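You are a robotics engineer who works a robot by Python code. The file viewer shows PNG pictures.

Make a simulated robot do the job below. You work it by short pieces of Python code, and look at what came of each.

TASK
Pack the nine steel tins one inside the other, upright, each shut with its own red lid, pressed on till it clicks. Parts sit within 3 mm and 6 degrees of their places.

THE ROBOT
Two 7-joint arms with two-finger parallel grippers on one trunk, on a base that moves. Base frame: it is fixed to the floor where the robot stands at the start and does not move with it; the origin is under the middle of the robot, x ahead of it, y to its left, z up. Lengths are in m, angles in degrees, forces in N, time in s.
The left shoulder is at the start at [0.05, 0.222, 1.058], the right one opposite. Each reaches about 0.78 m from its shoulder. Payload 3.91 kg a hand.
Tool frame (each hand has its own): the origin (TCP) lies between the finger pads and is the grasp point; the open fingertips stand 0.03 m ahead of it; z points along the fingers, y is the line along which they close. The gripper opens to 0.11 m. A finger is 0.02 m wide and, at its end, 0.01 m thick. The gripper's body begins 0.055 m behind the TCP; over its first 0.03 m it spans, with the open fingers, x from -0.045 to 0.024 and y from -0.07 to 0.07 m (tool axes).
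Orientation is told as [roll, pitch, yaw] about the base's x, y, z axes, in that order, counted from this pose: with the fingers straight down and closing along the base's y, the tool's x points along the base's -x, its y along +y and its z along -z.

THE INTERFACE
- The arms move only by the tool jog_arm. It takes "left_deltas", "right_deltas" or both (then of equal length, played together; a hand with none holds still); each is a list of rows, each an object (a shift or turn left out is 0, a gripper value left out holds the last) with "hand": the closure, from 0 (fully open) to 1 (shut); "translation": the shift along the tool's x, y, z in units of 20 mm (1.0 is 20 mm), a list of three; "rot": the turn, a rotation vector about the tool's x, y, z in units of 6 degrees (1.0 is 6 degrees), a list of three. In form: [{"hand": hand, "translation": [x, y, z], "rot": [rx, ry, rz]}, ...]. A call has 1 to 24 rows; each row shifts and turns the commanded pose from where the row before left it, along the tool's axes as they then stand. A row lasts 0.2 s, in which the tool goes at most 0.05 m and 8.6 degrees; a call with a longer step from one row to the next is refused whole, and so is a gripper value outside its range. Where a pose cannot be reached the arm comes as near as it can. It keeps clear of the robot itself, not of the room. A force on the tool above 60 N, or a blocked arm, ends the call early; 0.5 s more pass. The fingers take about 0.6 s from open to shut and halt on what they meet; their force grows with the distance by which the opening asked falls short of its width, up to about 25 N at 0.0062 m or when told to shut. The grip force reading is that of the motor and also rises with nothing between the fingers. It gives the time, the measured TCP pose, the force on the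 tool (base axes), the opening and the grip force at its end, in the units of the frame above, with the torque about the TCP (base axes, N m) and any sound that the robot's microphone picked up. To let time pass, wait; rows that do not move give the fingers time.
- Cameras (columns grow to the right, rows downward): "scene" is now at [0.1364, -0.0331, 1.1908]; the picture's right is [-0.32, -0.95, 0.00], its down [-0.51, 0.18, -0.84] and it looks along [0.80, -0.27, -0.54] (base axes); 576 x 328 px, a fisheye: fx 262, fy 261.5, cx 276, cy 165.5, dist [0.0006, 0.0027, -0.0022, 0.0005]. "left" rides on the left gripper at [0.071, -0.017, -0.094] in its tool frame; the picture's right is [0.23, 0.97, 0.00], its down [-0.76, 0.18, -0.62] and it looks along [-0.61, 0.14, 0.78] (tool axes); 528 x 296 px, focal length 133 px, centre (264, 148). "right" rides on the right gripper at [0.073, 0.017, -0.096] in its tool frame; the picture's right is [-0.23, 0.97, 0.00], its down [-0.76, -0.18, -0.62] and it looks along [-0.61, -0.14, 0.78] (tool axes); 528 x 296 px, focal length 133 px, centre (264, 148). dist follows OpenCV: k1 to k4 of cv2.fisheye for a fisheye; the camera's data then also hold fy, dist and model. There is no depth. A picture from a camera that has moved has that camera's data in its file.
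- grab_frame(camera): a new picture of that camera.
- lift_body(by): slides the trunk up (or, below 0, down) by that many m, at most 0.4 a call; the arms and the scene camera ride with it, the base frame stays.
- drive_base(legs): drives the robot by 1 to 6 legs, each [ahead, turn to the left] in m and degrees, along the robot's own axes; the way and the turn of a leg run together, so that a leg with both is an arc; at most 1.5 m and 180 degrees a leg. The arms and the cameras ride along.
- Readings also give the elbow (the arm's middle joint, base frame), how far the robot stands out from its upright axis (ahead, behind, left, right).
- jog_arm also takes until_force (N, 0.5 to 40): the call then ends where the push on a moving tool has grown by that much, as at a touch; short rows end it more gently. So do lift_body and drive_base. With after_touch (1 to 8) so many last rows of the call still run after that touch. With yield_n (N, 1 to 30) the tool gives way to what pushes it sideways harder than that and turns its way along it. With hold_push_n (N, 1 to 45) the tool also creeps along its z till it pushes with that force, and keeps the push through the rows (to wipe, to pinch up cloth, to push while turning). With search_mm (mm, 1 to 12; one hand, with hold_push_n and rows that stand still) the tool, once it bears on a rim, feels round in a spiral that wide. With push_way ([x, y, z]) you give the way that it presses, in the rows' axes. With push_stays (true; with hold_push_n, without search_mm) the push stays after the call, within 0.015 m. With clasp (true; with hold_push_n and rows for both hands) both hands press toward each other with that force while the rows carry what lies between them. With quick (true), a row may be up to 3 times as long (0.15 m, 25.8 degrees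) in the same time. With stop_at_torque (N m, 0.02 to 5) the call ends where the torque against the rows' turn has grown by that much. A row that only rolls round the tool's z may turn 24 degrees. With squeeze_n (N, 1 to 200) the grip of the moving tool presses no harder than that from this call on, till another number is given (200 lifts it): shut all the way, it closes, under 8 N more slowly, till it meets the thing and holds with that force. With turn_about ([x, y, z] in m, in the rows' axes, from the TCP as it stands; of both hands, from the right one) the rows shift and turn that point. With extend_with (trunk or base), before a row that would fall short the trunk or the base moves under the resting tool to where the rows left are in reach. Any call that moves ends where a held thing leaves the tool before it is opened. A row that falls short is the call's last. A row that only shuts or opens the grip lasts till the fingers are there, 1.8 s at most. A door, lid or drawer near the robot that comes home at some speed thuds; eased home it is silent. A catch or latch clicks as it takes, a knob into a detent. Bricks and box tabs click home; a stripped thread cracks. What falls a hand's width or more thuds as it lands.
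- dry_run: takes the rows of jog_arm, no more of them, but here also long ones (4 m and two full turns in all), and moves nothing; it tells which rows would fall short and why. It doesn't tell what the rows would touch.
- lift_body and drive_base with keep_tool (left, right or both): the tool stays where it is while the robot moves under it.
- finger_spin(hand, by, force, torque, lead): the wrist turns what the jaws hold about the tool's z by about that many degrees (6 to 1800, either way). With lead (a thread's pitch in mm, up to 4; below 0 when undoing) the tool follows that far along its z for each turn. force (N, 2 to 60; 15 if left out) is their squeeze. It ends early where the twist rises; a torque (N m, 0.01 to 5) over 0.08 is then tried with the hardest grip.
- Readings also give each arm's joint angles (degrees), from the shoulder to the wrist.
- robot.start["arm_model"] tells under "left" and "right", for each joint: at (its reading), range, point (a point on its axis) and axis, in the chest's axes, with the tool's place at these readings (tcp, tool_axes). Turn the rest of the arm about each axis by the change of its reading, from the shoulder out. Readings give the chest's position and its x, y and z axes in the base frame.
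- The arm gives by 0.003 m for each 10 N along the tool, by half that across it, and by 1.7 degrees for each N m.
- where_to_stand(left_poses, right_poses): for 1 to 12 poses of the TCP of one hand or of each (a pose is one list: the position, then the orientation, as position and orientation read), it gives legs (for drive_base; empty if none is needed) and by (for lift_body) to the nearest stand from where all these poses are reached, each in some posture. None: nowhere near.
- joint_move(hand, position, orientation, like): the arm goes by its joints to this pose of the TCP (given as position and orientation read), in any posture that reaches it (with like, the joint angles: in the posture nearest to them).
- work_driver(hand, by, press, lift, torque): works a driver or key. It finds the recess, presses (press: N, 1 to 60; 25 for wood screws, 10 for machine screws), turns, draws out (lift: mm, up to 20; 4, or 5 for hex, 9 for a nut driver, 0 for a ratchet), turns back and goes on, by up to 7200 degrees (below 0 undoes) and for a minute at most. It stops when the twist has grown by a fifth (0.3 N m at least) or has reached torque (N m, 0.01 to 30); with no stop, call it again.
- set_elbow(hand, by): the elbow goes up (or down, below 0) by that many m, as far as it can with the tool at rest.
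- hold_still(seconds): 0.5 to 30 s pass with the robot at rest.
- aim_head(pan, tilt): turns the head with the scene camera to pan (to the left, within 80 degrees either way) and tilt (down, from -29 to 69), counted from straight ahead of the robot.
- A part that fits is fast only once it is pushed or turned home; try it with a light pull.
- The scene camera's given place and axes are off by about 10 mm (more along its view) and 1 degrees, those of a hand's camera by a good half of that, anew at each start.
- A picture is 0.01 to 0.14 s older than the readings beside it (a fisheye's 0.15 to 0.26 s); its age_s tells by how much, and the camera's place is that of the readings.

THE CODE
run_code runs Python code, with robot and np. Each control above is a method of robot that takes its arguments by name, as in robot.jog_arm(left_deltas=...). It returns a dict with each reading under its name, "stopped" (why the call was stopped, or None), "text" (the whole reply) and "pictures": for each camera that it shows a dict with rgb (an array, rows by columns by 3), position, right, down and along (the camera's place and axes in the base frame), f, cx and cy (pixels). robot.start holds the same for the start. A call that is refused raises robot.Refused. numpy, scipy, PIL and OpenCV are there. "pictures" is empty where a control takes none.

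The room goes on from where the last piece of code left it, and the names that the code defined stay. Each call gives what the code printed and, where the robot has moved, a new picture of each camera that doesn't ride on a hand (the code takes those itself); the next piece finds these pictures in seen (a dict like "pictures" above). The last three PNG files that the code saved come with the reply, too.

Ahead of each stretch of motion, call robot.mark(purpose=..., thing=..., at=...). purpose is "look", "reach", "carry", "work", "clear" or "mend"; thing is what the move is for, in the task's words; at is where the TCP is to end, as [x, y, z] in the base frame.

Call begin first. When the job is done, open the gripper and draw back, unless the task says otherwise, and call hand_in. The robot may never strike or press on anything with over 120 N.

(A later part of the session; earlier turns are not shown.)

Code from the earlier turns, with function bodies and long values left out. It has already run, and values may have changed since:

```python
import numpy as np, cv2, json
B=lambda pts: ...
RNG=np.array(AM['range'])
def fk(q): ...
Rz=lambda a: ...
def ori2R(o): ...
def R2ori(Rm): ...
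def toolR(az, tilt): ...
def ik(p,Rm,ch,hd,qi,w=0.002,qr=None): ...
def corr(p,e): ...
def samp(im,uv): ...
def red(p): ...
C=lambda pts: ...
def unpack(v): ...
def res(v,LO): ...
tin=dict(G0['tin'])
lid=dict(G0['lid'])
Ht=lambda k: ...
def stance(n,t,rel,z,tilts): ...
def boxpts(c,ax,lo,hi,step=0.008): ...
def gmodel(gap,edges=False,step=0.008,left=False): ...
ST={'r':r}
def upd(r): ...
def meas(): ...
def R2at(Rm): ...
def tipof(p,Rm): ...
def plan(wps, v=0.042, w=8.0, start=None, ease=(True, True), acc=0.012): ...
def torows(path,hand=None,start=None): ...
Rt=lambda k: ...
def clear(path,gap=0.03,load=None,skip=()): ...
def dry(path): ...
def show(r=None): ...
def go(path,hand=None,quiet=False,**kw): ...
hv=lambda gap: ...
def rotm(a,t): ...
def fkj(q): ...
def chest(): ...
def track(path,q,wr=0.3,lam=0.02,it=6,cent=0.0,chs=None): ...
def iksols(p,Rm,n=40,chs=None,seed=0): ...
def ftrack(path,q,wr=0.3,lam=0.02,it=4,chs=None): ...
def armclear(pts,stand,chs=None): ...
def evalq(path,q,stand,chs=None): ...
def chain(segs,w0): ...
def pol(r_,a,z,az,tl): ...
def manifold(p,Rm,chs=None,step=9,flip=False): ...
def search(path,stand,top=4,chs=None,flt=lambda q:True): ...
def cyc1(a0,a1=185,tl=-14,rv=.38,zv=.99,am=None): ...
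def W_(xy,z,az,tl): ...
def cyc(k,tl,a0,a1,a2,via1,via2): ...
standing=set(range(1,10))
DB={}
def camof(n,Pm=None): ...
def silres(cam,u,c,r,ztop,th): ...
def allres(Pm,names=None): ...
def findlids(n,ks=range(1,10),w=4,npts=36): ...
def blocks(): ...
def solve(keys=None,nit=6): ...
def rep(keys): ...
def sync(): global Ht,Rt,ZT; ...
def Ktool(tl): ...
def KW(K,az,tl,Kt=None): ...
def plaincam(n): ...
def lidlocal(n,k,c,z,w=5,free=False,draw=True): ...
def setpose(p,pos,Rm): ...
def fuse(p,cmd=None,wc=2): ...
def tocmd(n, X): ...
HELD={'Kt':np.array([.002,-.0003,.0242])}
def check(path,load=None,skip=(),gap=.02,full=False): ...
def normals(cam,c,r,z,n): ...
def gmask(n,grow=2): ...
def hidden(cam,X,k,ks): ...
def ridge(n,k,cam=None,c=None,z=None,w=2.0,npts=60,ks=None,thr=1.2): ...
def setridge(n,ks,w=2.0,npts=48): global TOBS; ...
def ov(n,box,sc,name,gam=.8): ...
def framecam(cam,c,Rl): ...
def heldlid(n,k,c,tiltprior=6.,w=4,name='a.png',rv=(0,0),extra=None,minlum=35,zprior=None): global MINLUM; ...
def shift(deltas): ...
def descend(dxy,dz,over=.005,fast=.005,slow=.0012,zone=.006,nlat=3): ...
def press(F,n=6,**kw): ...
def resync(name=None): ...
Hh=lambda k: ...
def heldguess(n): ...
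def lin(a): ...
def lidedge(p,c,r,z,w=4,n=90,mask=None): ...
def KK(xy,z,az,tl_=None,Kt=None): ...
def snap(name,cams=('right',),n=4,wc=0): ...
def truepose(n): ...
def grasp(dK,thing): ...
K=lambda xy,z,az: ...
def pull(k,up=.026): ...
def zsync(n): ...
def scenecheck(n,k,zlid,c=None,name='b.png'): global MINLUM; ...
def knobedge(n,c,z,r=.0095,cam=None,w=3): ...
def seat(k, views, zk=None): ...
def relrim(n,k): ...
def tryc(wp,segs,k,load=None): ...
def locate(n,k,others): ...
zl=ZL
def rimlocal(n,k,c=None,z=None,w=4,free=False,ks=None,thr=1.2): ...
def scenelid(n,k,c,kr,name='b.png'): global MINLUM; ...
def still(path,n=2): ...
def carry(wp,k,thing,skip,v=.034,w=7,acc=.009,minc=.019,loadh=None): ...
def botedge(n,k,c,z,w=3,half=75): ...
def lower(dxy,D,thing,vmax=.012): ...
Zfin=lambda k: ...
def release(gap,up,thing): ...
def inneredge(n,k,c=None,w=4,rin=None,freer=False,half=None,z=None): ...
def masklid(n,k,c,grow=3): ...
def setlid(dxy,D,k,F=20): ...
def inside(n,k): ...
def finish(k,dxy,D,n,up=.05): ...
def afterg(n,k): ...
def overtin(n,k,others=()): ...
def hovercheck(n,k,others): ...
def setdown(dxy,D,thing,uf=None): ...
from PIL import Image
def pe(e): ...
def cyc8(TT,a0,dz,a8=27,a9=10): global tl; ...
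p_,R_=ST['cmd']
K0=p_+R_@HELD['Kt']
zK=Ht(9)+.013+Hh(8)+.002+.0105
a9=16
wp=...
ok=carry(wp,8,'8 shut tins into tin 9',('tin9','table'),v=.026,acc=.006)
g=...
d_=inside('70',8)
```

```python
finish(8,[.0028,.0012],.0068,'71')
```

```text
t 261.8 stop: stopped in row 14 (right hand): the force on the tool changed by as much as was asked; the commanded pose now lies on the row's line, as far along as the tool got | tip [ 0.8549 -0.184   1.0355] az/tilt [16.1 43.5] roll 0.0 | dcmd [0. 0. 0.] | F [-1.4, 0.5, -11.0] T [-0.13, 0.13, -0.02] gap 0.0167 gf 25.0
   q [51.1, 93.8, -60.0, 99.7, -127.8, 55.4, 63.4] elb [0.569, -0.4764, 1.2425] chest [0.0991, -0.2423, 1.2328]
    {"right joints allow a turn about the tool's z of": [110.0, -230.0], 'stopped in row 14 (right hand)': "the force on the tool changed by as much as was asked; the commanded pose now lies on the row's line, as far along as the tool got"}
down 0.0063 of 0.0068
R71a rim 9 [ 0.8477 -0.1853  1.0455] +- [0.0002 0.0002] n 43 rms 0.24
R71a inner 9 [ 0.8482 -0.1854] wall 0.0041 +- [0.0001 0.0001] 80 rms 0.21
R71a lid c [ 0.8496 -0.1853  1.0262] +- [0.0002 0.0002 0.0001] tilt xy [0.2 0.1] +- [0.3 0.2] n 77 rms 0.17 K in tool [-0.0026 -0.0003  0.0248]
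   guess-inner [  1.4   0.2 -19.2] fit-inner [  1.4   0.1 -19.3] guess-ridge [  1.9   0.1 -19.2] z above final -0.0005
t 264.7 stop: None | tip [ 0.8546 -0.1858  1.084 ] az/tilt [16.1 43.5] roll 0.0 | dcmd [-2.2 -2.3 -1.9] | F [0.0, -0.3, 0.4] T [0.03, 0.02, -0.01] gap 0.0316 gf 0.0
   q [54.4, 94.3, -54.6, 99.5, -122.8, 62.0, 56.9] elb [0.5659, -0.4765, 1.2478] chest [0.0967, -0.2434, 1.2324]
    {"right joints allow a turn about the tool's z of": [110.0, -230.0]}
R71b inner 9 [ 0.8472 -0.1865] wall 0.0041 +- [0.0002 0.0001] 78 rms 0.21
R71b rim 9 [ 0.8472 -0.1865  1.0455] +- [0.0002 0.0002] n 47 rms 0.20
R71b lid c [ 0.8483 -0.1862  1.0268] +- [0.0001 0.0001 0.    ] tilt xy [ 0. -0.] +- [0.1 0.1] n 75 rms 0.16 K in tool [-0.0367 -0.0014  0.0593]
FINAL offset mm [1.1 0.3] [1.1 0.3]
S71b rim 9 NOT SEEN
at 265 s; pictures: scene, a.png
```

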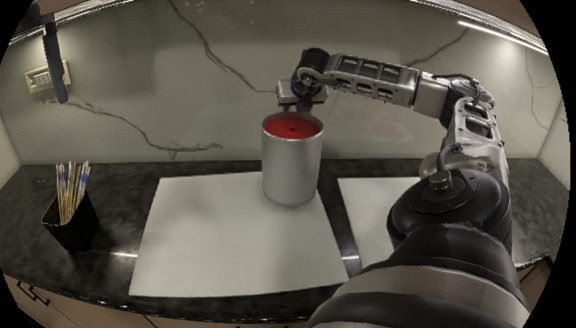

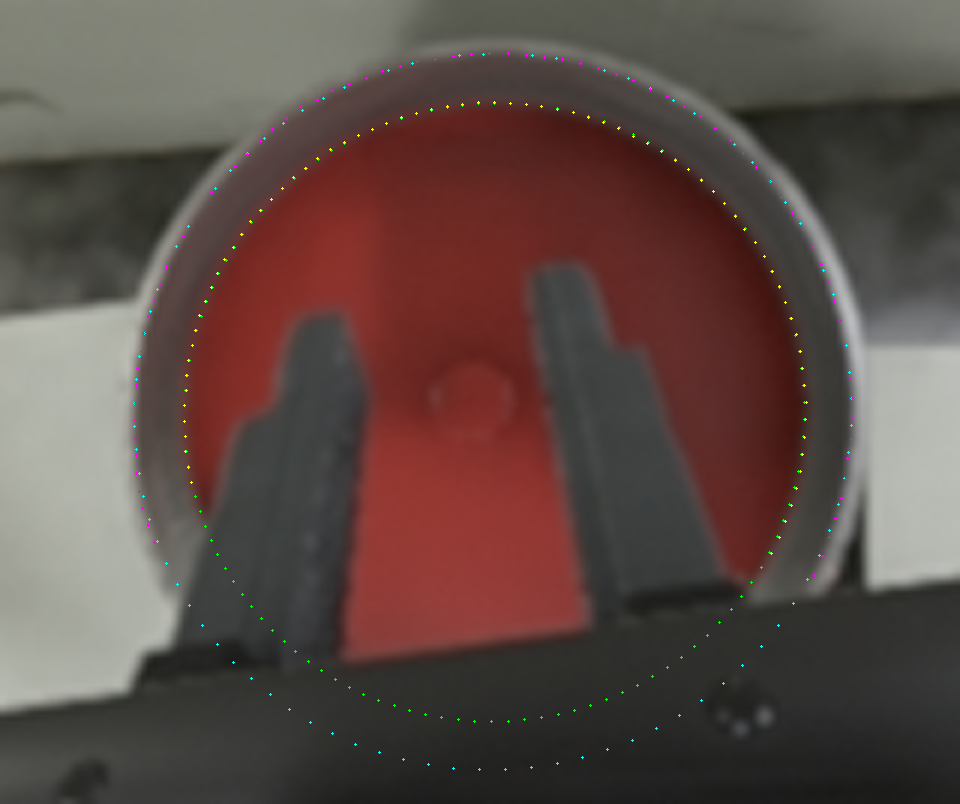

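```python
tin[9]=np.array([0.8474,-0.1860]); ST['cmd']=(DB['R71b']['raw'][0].copy(),ST['cmd'][1])
qn=np.array(ST['r']['right_joint angles']); zg=zl+.0105
for TT,a0,a9 in [(20,-35,10),(26,-35,10),(32,-35,10),(26,-20,10),(26,-20,0),(32,-20,0)]:
    tl=TT
    wp=[KK(tin[9]+[-.02,-.07],1.10,8,38),KK([.75,-.46],1.03,a0+12,(TT+38)/2-3),KK(lid[9]+[.008,.015],zg+.085,a0),KK(lid[9],zg+.035,a0)]
    path=plan(wp,v=.047,w=8.4,acc=.016); e=evalq(path,qn,standing); print('== tilt',TT,'az',a0,'\n   reach',len(path),pe(e),clear(path,.034))
    p1=chain([[KK(lid[9],zg,a0)]],wp[-1]); e1=evalq(p1,e['tr'][-1][0],standing); print('   down',pe(e1),clear(p1,.034))
    w2=[KK(lid[9]+[.015,.03],.92,a0+3),KK([.755,-.41],1.075,(a0+a9)/2),KK(tin[9]+[-.042,-.03],Ht(9)+.052,a9-2),KK(tin[9]+[-.042,0],Ht(9)+.042,a9),KK(tin[9],Ht(9)+.012,a9)]
    p2=chain([w2],KK(lid[9],zg,a0)); e2=evalq(p2,e1['tr'][-1][0],standing); print('   lid',pe(e2),clear(p2,.017,(Rt(9),.012),(9,)))
```

```text
== tilt 20 az -35 
   reach 15 err 0.0000 marg 11 (10, 2) arm 0.117 ('cab', 3) q [71, 131, -124, 95, -106, 31, 71] dq 8 {}
   down err 0.0001 marg 15 (1, 3) arm 0.162 ('counter', 1) q [76, 126, -132, 90, -110, 27, 75] dq 8 {'table': (0.009, 'fin2', 1)}
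   lid err 0.0001 marg 11 (5, 2) arm 0.093 ('cab', 10) q [48, 76, -31, 78, -117, 90, 41] dq 10 {'table': (0.009, 'fin2', 0)}
== tilt 26 az -35 
   reach 15 err 0.0000 marg 10 (10, 2) arm 0.119 ('cab', 3) q [72, 132, -126, 99, -125, 31, 87] dq 8 {}
   down err 0.0000 marg 13 (1, 3) arm 0.154 ('counter', 1) q [80, 129, -134, 94, -131, 29, 91] dq 8 {'table': (0.008, 'fin2', 1)}
   lid err 0.0001 marg 10 (5, 2) arm 0.103 ('cab', 11) q [40, 79, -28, 84, -118, 84, 46] dq 10 {'table': (0.008, 'fin2', 0)}
== tilt 32 az -35 
   reach 15 err 0.0000 marg 10 (10, 2) arm 0.120 ('cab', 3) q [76, 134, -129, 102, -142, 34, 100] dq 8 {}
   down err 0.0000 marg 11 (1, 3) arm 0.144 ('counter', 1) q [84, 132, -136, 98, -148, 33, 103] dq 8 {'table': (0.006, 'fin2', 1)}
   lid err 0.0001 marg 9 (6, 2) arm 0.113 ('cab', 12) q [34, 84, -27, 90, -120, 77, 52] dq 9 {'table': (0.006, 'fin2', 0)}
== tilt 26 az -20 
   reach 15 err 0.0000 marg 7 (10, 2) arm 0.117 ('cab', 3) q [76, 136, -127, 97, -118, 24, 62] dq 8 {}
   down err 0.0000 marg 11 (0, 2) arm 0.154 ('counter', 1) q [83, 134, -134, 93, -124, 23, 65] dq 7 {'table': (0.008, 'fin2', 1)}
   lid err 0.0001 marg 7 (5, 2) arm 0.102 ('cab', 11) q [38, 79, -25, 84, -119, 85, 46] dq 11 {'table': (0.008, 'fin2', 0)}
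== tilt 26 az -20 
   reach 15 err 0.0000 marg 7 (10, 2) arm 0.117 ('cab', 3) q [76, 136, -127, 97, -118, 24, 62] dq 8 {}
   down err 0.0000 marg 11 (0, 2) arm 0.154 ('counter', 1) q [83, 134, -134, 93, -124, 23, 65] dq 7 {'table': (0.008, 'fin2', 1)}
   lid err 0.0001 marg 7 (5, 2) arm 0.103 ('cab', 11) q [40, 74, -23, 84, -126, 92, 54] dq 14 {'table': (0.008, 'fin2', 0)}
== tilt 32 az -20 
   reach 15 err 0.0000 marg 5 (11, 2) arm 0.119 ('cab', 3) q [82, 141, -129, 100, -137, 26, 74] dq 8 {}
   down err 0.0000 marg 6 (0, 2) arm 0.144 ('counter', 1) q [90, 140, -135, 96, -142, 25, 75] dq 8 {'table': (0.006, 'fin2', 1)}
   lid err 0.0001 marg 6 (5, 2) arm 0.116 ('cab', 11) q [37, 78, -26, 89, -128, 86, 60] dq 12 {'table': (0.006, 'fin2', 0)}
at 265 s; pictures: none, as the robot has not moved
```

```python
tl=22; a0=-42
wp=[KK(tin[9]+[-.018,-.07],1.10,6,38),KK([.755,-.46],1.02,a0+14,27),KK(lid[9]+[.008,.015],zg+.085,a0),KK(lid[9],zg+.035,a0)]
path=plan(wp,v=.047,w=8.4,acc=.016); e=check(path,gap=.034); cl=clear(path,.034)
if min([x[0] for x in cl.values()]+[1])>.028 and e['ac'][0]>.05 and 'every' in dry(path):
    robot.mark(purpose='reach',thing='knob of red lid 9',at=path[-1][0].tolist())
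    go(still(path,2),hand=hv(.034)); snap('72'); dK=locate('R72',9,[])
```

```text
n 15 err 0.0 marg 13.1 (11, 2) arm 0.119 ('cab', 3) qend [68, 129, -124, 96, -113, 32, 87] dq 8.0 | {} | every row is in reach
t 268.1 stop: None | tip [ 0.6731 -0.6136  0.8602] az/tilt [-41.7  22.1] roll -0.0 | dcmd [-0.3  3.2 -0.8] | F [0.6, -0.1, -0.5] T [0.05, -0.01, -0.05] gap 0.0336 gf 0.1
   q [69.0, 129.3, -123.6, 96.7, -113.4, 32.3, 86.2] elb [0.4236, -0.5913, 1.2852] chest [0.0968, -0.2421, 1.2322]
    {'left_mean force': [-0.18, 0.29, -0.34], 'right_mean force': [0.16, 0.35, -0.34], "right joints allow a turn about the tool's z of": [110.0, -340.0]}
lid 9 (array([ 0.6715, -0.6128,  0.8197]), 69, 0.28) map [ 0.6712 -0.6148] free (array([ 0.6717, -0.6132,  0.8182]), 69, 0.15)
dK [ 0.0002 -0.0013 -0.0338]
at 268 s; pictures: scene, a.png
```

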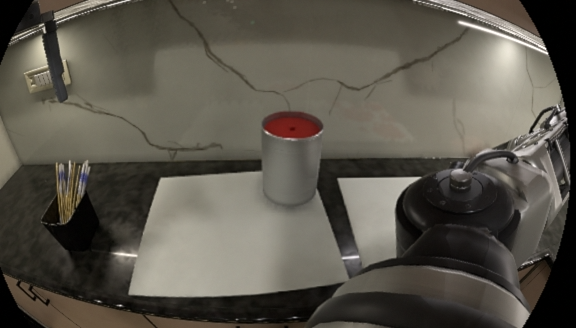

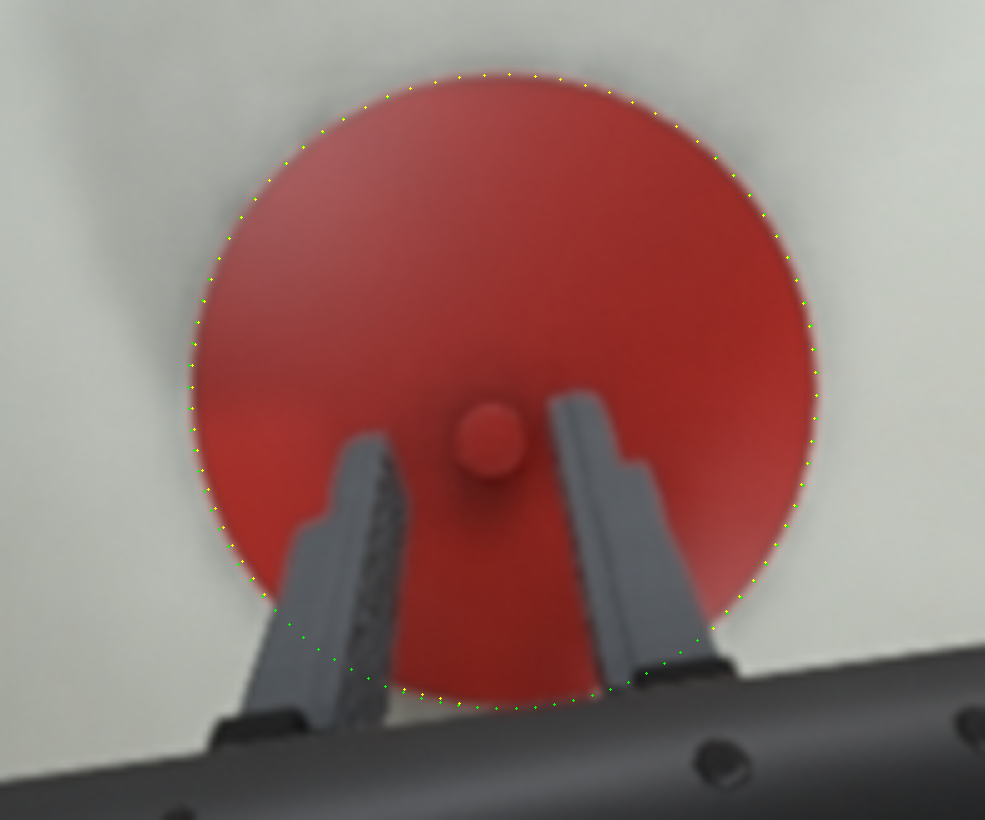

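```python
r=grasp(dK+[0,0,-.001],'knob of red lid 9'); snap('73'); afterg('R73',9)
```

```text
t 270.6 stop: None | tip [ 0.6748 -0.6172  0.8232] az/tilt [-41.7  21.7] roll -0.2 | dcmd [ 1.3  0.6 -2.8] | F [0.0, -0.3, 0.0] T [0.04, 0.05, -0.01] gap 0.0165 gf 25.3
   q [74.4, 125.0, -132.0, 91.5, -116.2, 28.5, 89.4] elb [0.4427, -0.5828, 1.26] chest [0.0969, -0.2421, 1.2322]
    {"right joints allow a turn about the tool's z of": [110.0, -330.0]}
R73 lid c [ 0.673  -0.6138  0.8186] +- [0.0003 0.0002 0.0001] tilt xy [-0.2  0.7] +- [0.3 0.5] n 87 rms 0.08 K in tool [-0.0011 -0.0009  0.0243]
Kt [-0.0012 -0.0008  0.0243] true tilt (np.float64(-41.73523574779932), np.float64(21.68390991134937)) roll -0.22
at 271 s; pictures: scene, a.png
```

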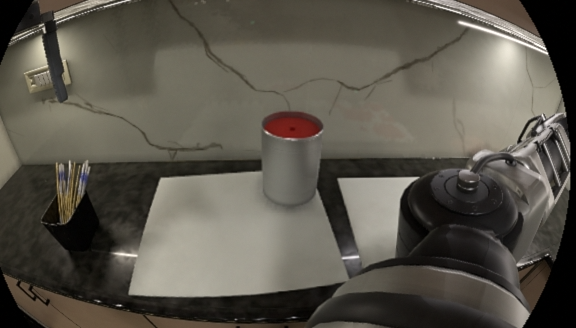

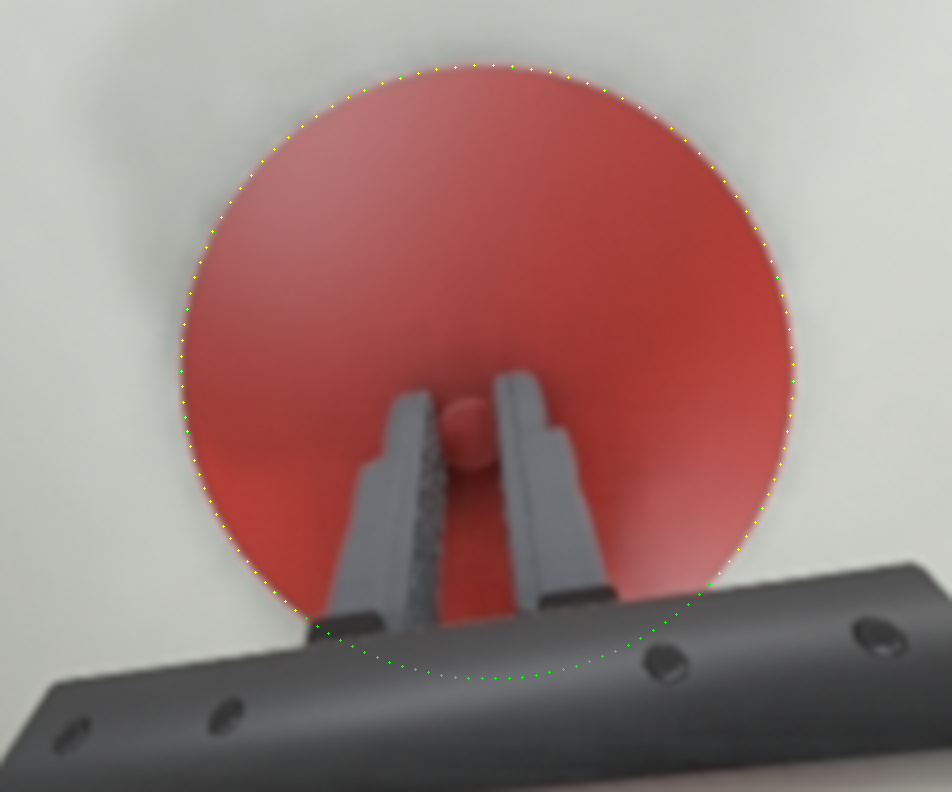

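```python
LEFT=[]; tl=21.7; a9=8
wp=[K(lid[9]+[.015,.025],.92,a0+3),K([.745,-.42],1.08,-18),K(tin[9]+[-.05,-.10],Ht(9)+.058,2),K(tin[9]+[-.028,-.044],Ht(9)+.042,a9)]
ok=carry(wp,9,'red lid 9 onto tin 9',('table',),v=.047,w=8.4,acc=.016,loadh=.012,minc=.024)
if ok: g,ct=overtin('74',9)
```

```text
n 15 err 0.0001 marg 10.1 (5, 2) arm 0.090 ('cab', 10) qend [40, 93, -32, 90, -104, 84, 48] dq 9.0 | {'tin9': (0.025, 'load', 14), 'table': (0.023, 'fin2', 0)} | every row is in reach
t 274.0 stop: None | tip [ 0.8229 -0.231   1.0852] az/tilt [ 8.  21.4] roll -0.1 | dcmd [ 0.4 -0.7  2.1] | F [-0.3, -0.6, -0.7] T [0.02, 0.0, -0.04] gap 0.0165 gf 25.1
   q [43.8, 92.4, -35.1, 90.1, -104.1, 84.3, 48.0] elb [0.5715, -0.4691, 1.2422] chest [0.0984, -0.2429, 1.2341]
    {'left_mean force': [0.08, -0.19, 0.05], 'right_mean force': [0.06, 0.13, -0.8], "right joints allow a turn about the tool's z of": [120.0, -220.0]}
R74 inner 9 [ 0.8472 -0.185 ] wall 0.0041 +- [0.0002 0.0002] 46 rms 0.27
R74 rim 9 [ 0.8469 -0.185   1.0455] +- [0.0002 0.0002] n 32 rms 0.24
R74 lid c [ 0.8191 -0.2297  1.0791] +- [0.0002 0.0005 0.0002] tilt xy [-0.6  0. ] +- [0.6 0.2] n 67 rms 0.35 K in tool [-0.001  -0.0009  0.0243]
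lid-rim guess [-0.0282 -0.0447  0.0335] fit [-0.0281 -0.0447  0.0336] map [ 0.8474 -0.186 ] raw-cmd [-0.0002  0.0003  0.0015]
scene lid [ 0.8156 -0.2311  0.0858] 67
S74 rim 9 NOT SEEN
   scene lid-rim mm [-31.8 -45.1] along view -28.9 left -47.0 view dir [ 1.   -0.06]
at 274 s; pictures: scene, a.png, b.png
```

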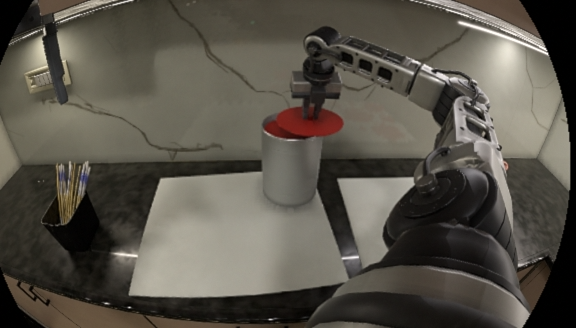

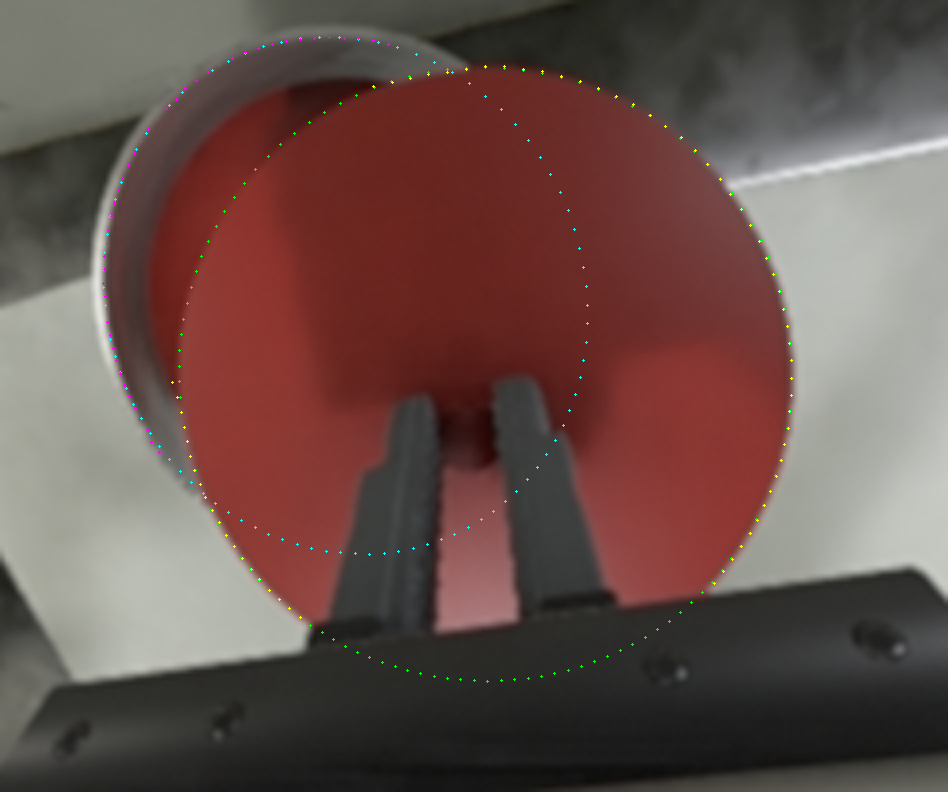

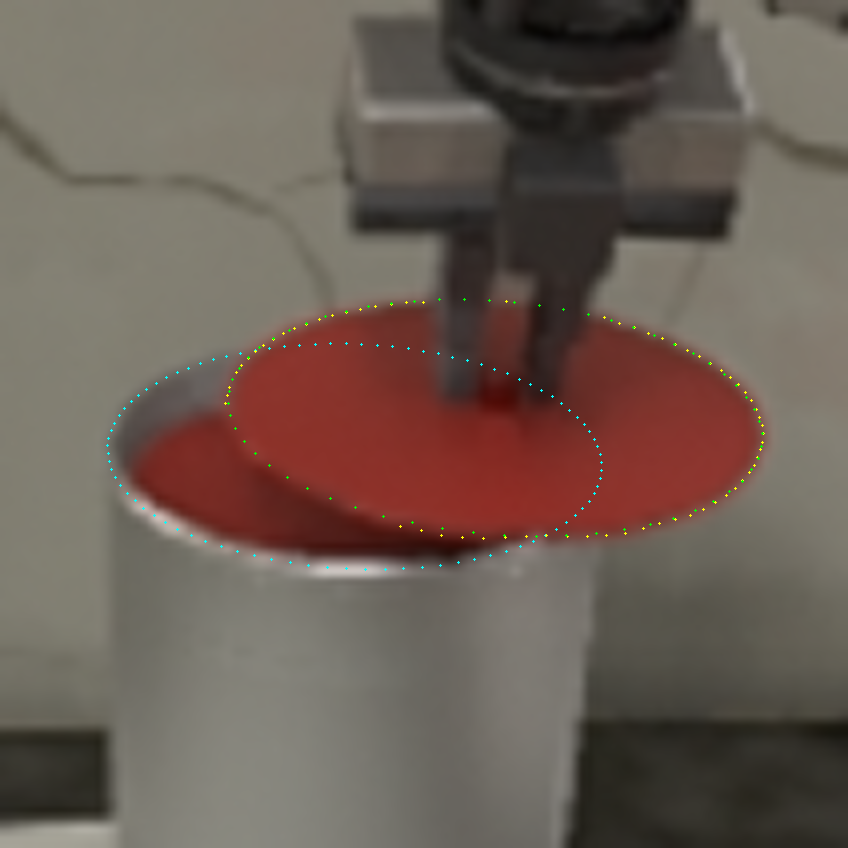

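```python
r=setlid([.028,.0446],g[2]-Ht(9)-.002,9); print(r.get('heard'))
```

```text
t 277.6 stop: None | tip [ 0.8522 -0.1854  1.0557] az/tilt [ 8.  21.8] roll -0.2 | dcmd [1.5 0.3 3.1] | F [1.0, -0.7, 2.1] T [-0.01, 0.1, -0.03] gap 0.0165 gf 25.2
   q [48.5, 77.1, -33.5, 79.7, -117.0, 88.3, 45.0] elb [0.5914, -0.4159, 1.1953] chest [0.098, -0.2431, 1.2342]
    {"right joints allow a turn about the tool's z of": [130.0, -210.0]}
down 0.0295 of 0.0310
t 279.0 stop: None | tip [ 0.8514 -0.186   1.0545] az/tilt [ 7.9 22.7] roll -0.2 | dcmd [0. 0. 0.] | F [1.5, -3.0, 16.9] T [-0.09, -0.08, 0.0] gap 0.0165 gf 25.0
   q [47.5, 77.7, -33.5, 80.3, -117.1, 87.0, 45.6] elb [0.589, -0.4179, 1.1931] chest [0.0957, -0.243, 1.2341]
    {'left_mean force': [-0.1, -0.09, 0.36], 'right_mean force': [0.84, -1.67, 14.78], "right joints allow a turn about the tool's z of": [130.0, -220.0], 'heard': 'snap'}
moved [-1.3 -0.7 -1.4]

total down 0.0309
snap
at 279 s; pictures: scene
```

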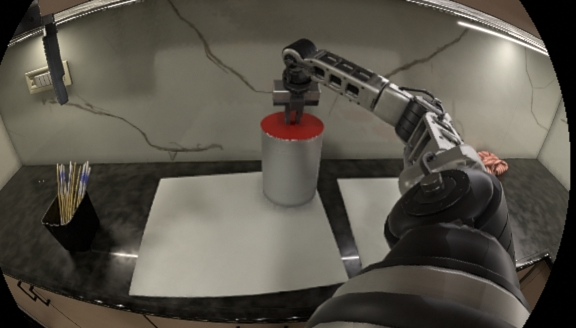

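```python
zb=meas()[0][2]; r=pull(9,.013); print('rose mm',(meas()[0][2]-zb)*1000, r.get('heard'))
```

```text
t 280.5 stop: None | tip [ 0.8509 -0.1861  1.0539] az/tilt [ 7.9 21.6] roll -0.1 | dcmd [ 0.3 -0.4 -8.3] | F [-3.0, -1.6, -2.4] T [0.0, -0.03, 0.02] gap 0.0165 gf 25.0
   q [48.5, 77.1, -33.5, 79.6, -116.9, 88.4, 44.9] elb [0.5917, -0.4143, 1.1932] chest [0.0976, -0.243, 1.2328]
    {'left_mean force': [-0.1, 0.14, -0.04], 'right_mean force': [-2.71, -2.48, -2.16], "right joints allow a turn about the tool's z of": [130.0, -210.0]}
rose mm -0.39999999999995595 None
at 281 s; pictures: scene
```

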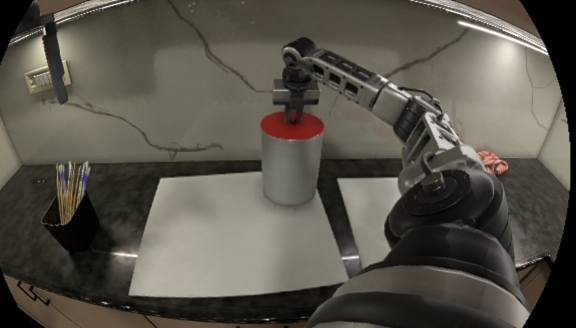

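```python
path=shift([[-.0004,-.0004,.0015],[-.0008,-.0008,.003],[-.001,-.001,.004],[-.001,-.001,.004],[-.001,-.001,.004]])
robot.mark(purpose='work',thing='light pull on red lid 9',at=meas()[0].tolist())
r=upd(robot.jog_arm(right_deltas=torows(path))); ST['cmd']=path[-1][:2]; show(); print('rose mm',(meas()[0][2]-zb)*1000, r.get('heard'))
snap('75',('right','scene')); g=heldguess('R75'); print(g,g[2]-Ht(9))
```

```text
t 281.6 stop: None | tip [ 0.851  -0.186   1.0539] az/tilt [ 7.9 21.3] roll 0.0 | dcmd [  1.5   0.8 -12.2] | F [-1.5, -2.4, -9.8] T [0.01, -0.03, 0.05] gap 0.0165 gf 24.8
   q [48.8, 77.0, -33.5, 79.5, -116.9, 89.0, 44.8] elb [0.5922, -0.4144, 1.1963] chest [0.0973, -0.2425, 1.2324]
    {'left_mean force': [0.05, 0.33, -0.15], 'right_mean force': [-1.24, -2.06, -10.9], "right joints allow a turn about the tool's z of": [130.0, -210.0]}
rose mm -0.29999999999996696 None
[ 0.848  -0.1849  1.0476] 0.0016469690392602043
at 282 s; pictures: scene
```

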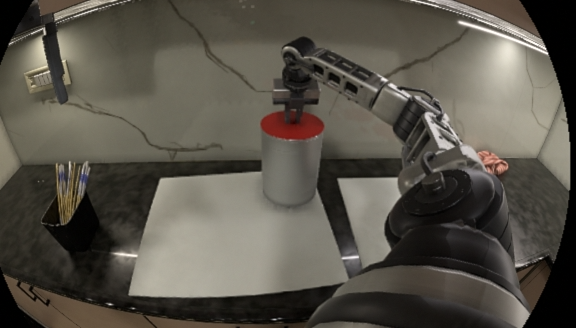

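```python
ST['cmd']=(meas()[0]+[0,0,.005],ST['cmd'][1]); p_,R_=ST['cmd']
ease=[(p_+[0,0,-.004],R_,ST['az'])]
t0=tipof(*ease[0][:2])
back=plan([(*(t0+[-.008,-.002,.04]),8,22),(*(t0+[-.07,-.025,.085]),6,22),(*(t0+[-.15,-.05,.095]),4,22)],v=.035,w=7,acc=.010,start=ease[0][:2])
full=ease+ease+back; e=check(full,gap=.06,skip=(9,))
rows=torows(full); rows[1]={'hand':hv(.04)}
for i,rw in enumerate(rows[2:]): rw['hand']=float(max(0,hv(.04)*(1-i/4)))
print(rows[:3])
if e['ac'][0]>.04 and 'every' in dry(full):
    robot.mark(purpose='clear',thing='nine packed tins',at=back[-1][0].tolist())
    r=upd(robot.jog_arm(right_deltas=rows+[{'hand':0.0}]*2)); ST['cmd']=back[-1][:2]; ST['az']=back[-1][2]; show(); print(r.get('heard'))
    snap('76',('right','scene'))
    Image.fromarray(DB['R76']['rgb'].astype(np.uint8)).resize((1584,888),Image.BICUBIC).save('a.png')
    Image.fromarray(DB['S76']['rgb'].astype(np.uint8)).resize((1728,984),Image.BICUBIC).save('b.png')
```

```text
n 11 err 0.0001 marg 14.6 (5, 6) arm 0.120 ('cab', 7) qend [52, 105, -34, 117, -94, 95, 69] dq 8.0 | {} | every row is in reach
[{'translation': [-0.07394935145476592, 1.387778780781447e-18, 0.1858265143068114], 'rot': [0.0, 0.0, 0.0]}, {'hand': 0.6363636363636364}, {'translation': [0.15502754140891245, 0.0025538604879133922, -0.4691247892466214], 'rot': [4.12752227981559e-16, 0.015050540238823963, -1.0964974207742041e-15], 'hand': 0.6363636363636364}]
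t 284.6 stop: None | tip [ 0.7015 -0.2352  1.1504] az/tilt [ 4.1 21.8] roll -0.1 | dcmd [0.4 0.7 0.5] | F [0.0, 0.0, 0.3] T [0.01, 0.0, -0.02] gap 0.11 gf 0.0
   q [52.0, 105.2, -33.8, 117.1, -93.5, 95.0, 68.9] elb [0.536, -0.5102, 1.2882] chest [0.0978, -0.2422, 1.233]
    {'left_mean force': [-0.12, 0.12, 0.1], 'right_mean force': [-0.57, 0.32, -0.24], "right joints allow a turn about the tool's z of": [100.0, -240.0]}
None
at 285 s; pictures: scene, a.png, b.png
```

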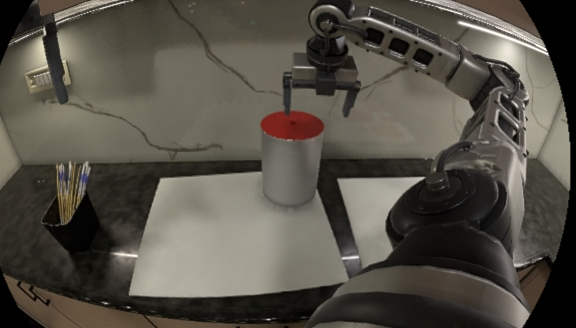

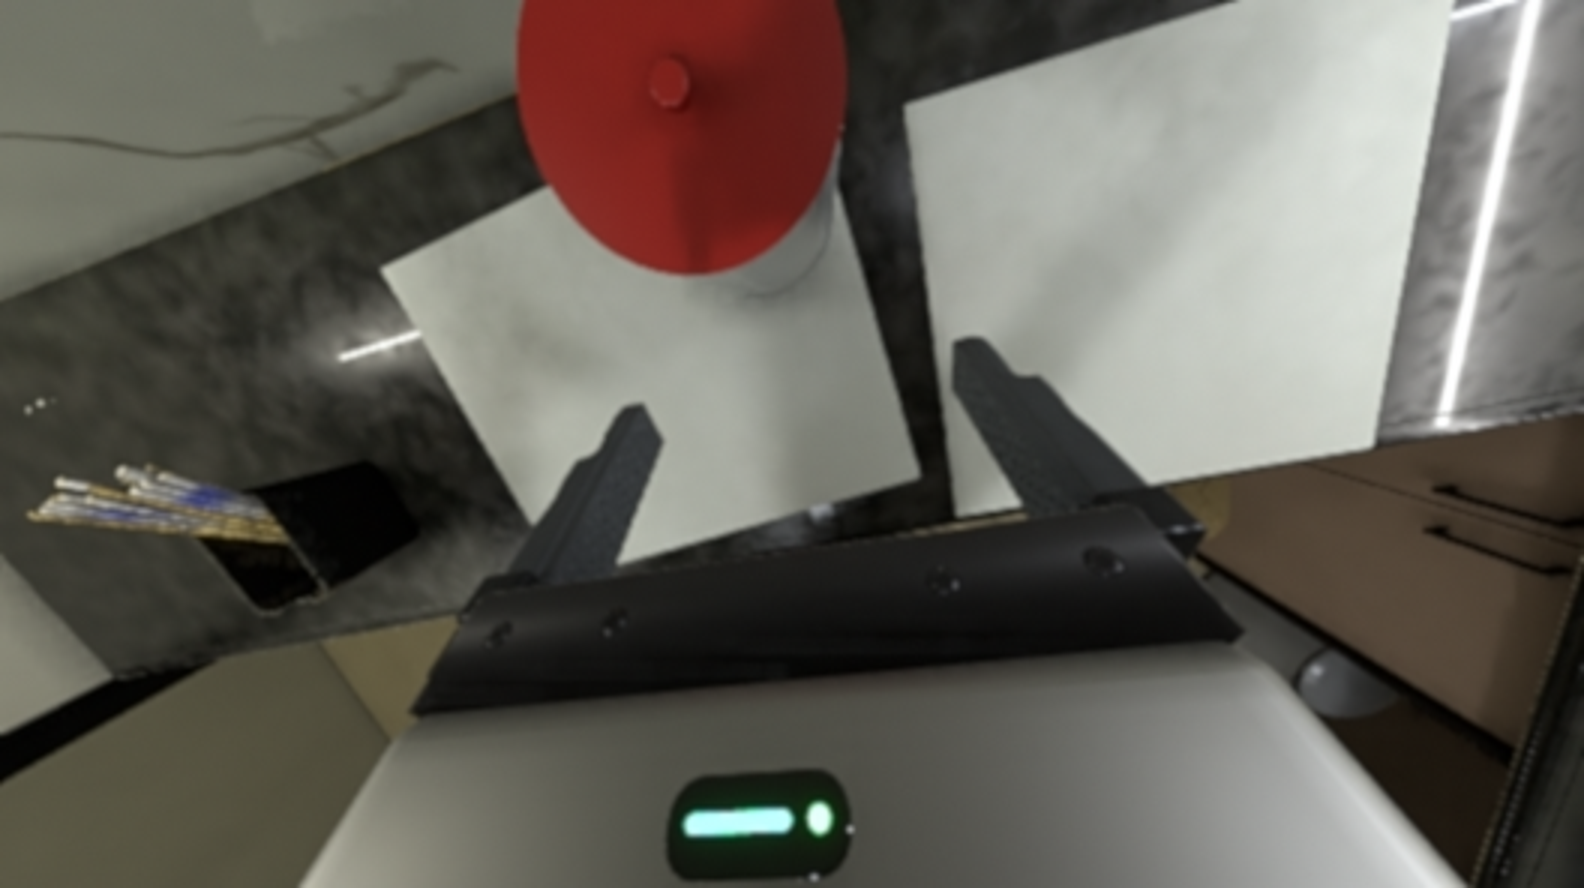

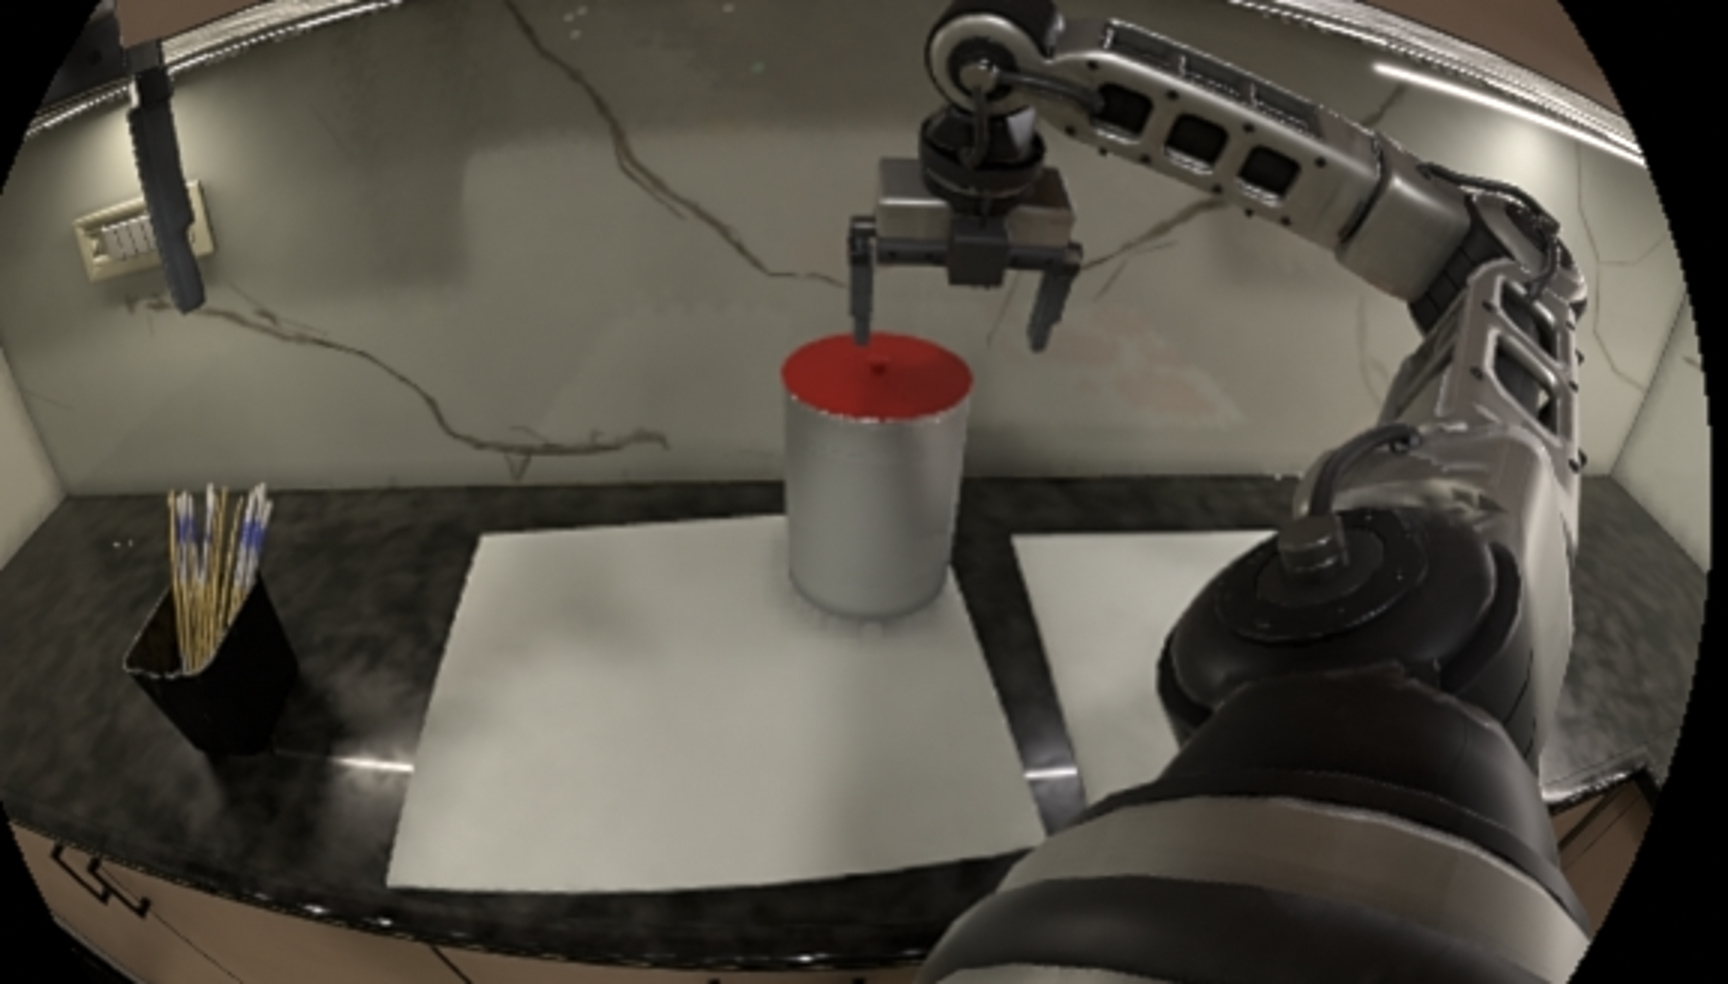

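```python
v=heldlid('R76',9,[*tin[9],Ht(9)+.002],minlum=5,tiltprior=1.0,zprior=.002,w=3); print('lid 9 minus tin 9 (mm)',((v[:2]-tin[9])*1000).round(1),'lid top above rim (mm)',round((v[2]-Ht(9))*1000,1))
try: scenelid('S76',9,np.r_[tin[9],Ht(9)+.002],9)
except Exception as e_: print(e_)
Image.fromarray(DB['S76']['rgb'].astype(np.uint8)[100:215,240:345]).resize((945,1035),Image.BICUBIC).save('c.png')
```

```text
R76 lid c [ 0.8476 -0.1862  1.0493] +- [0.0001 0.0001 0.0005] tilt xy [0.4 0.6] +- [0.4 0.5] n 74 rms 0.27 K in tool [ 0.1046 -0.0383  0.1695]
lid 9 minus tin 9 (mm) [ 0.2 -0.2] lid top above rim (mm) 3.3
scene lid [ 0.8474 -0.186   0.0864] 90
S76 rim 9 NOT SEEN
   scene lid-rim mm [0. 0.] along view 0.0 left 0.0 view dir [1.   0.01]
at 285 s; pictures: a.png, b.png, c.png
```

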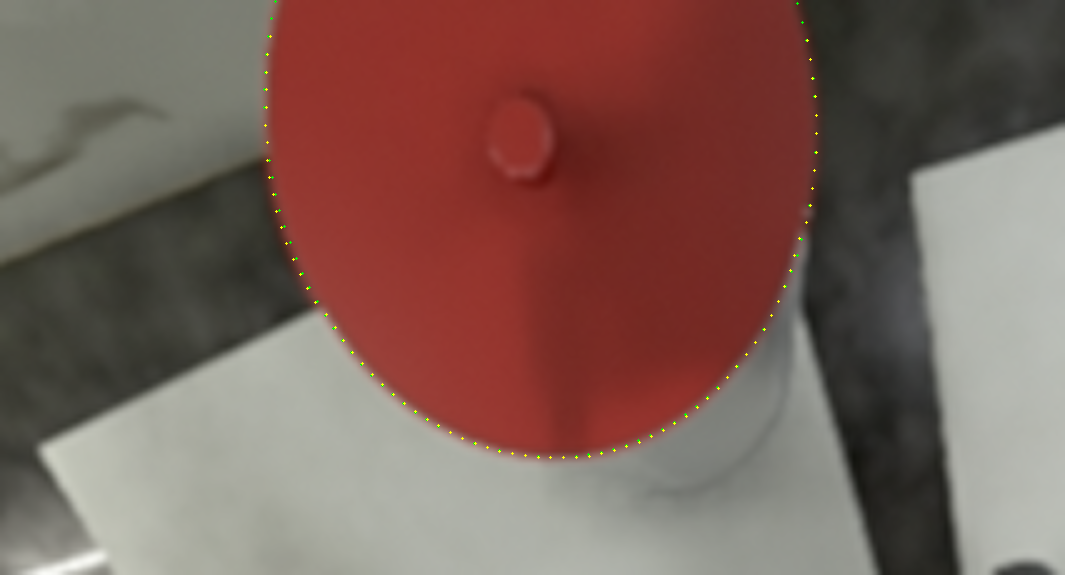

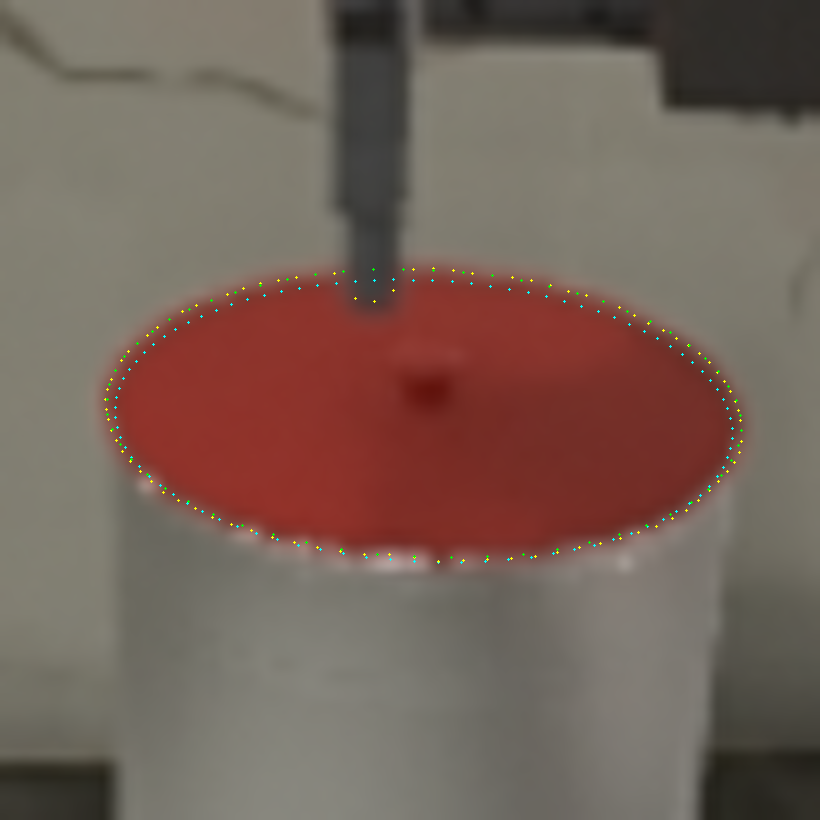

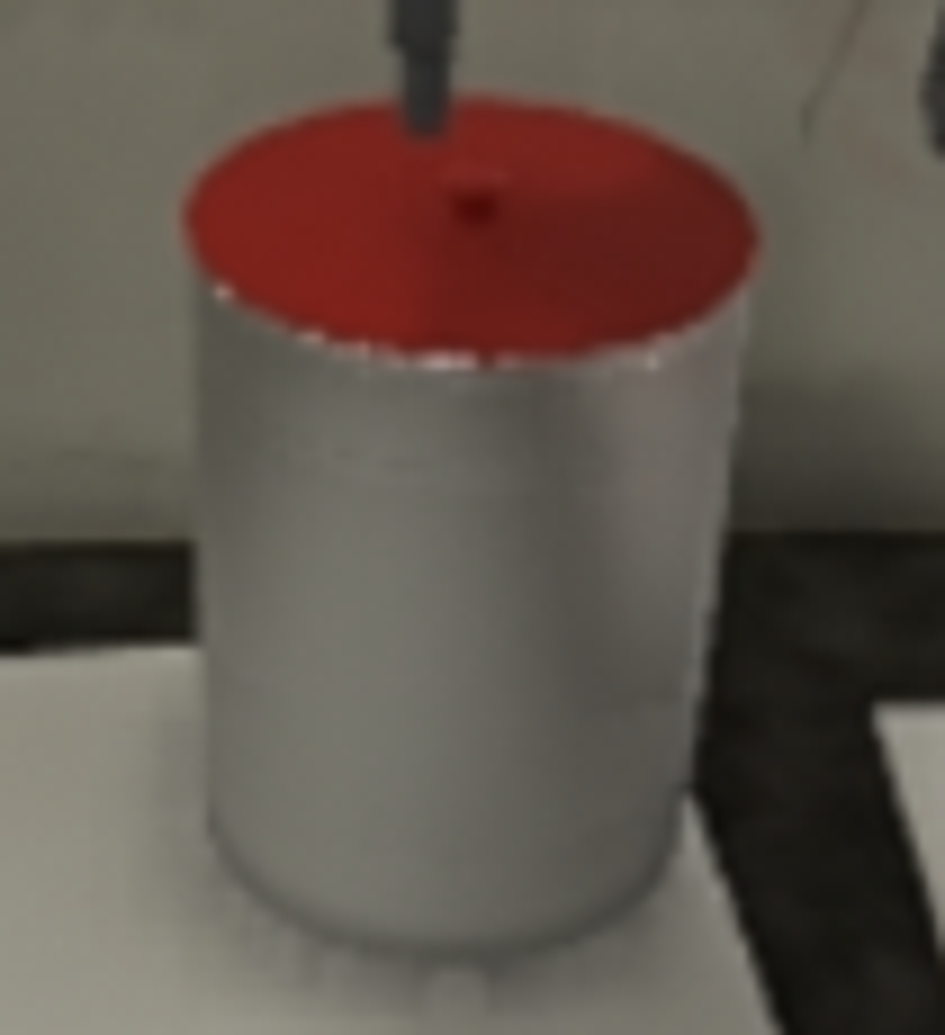

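Request:
hand_in()

```text
Handed in.
```

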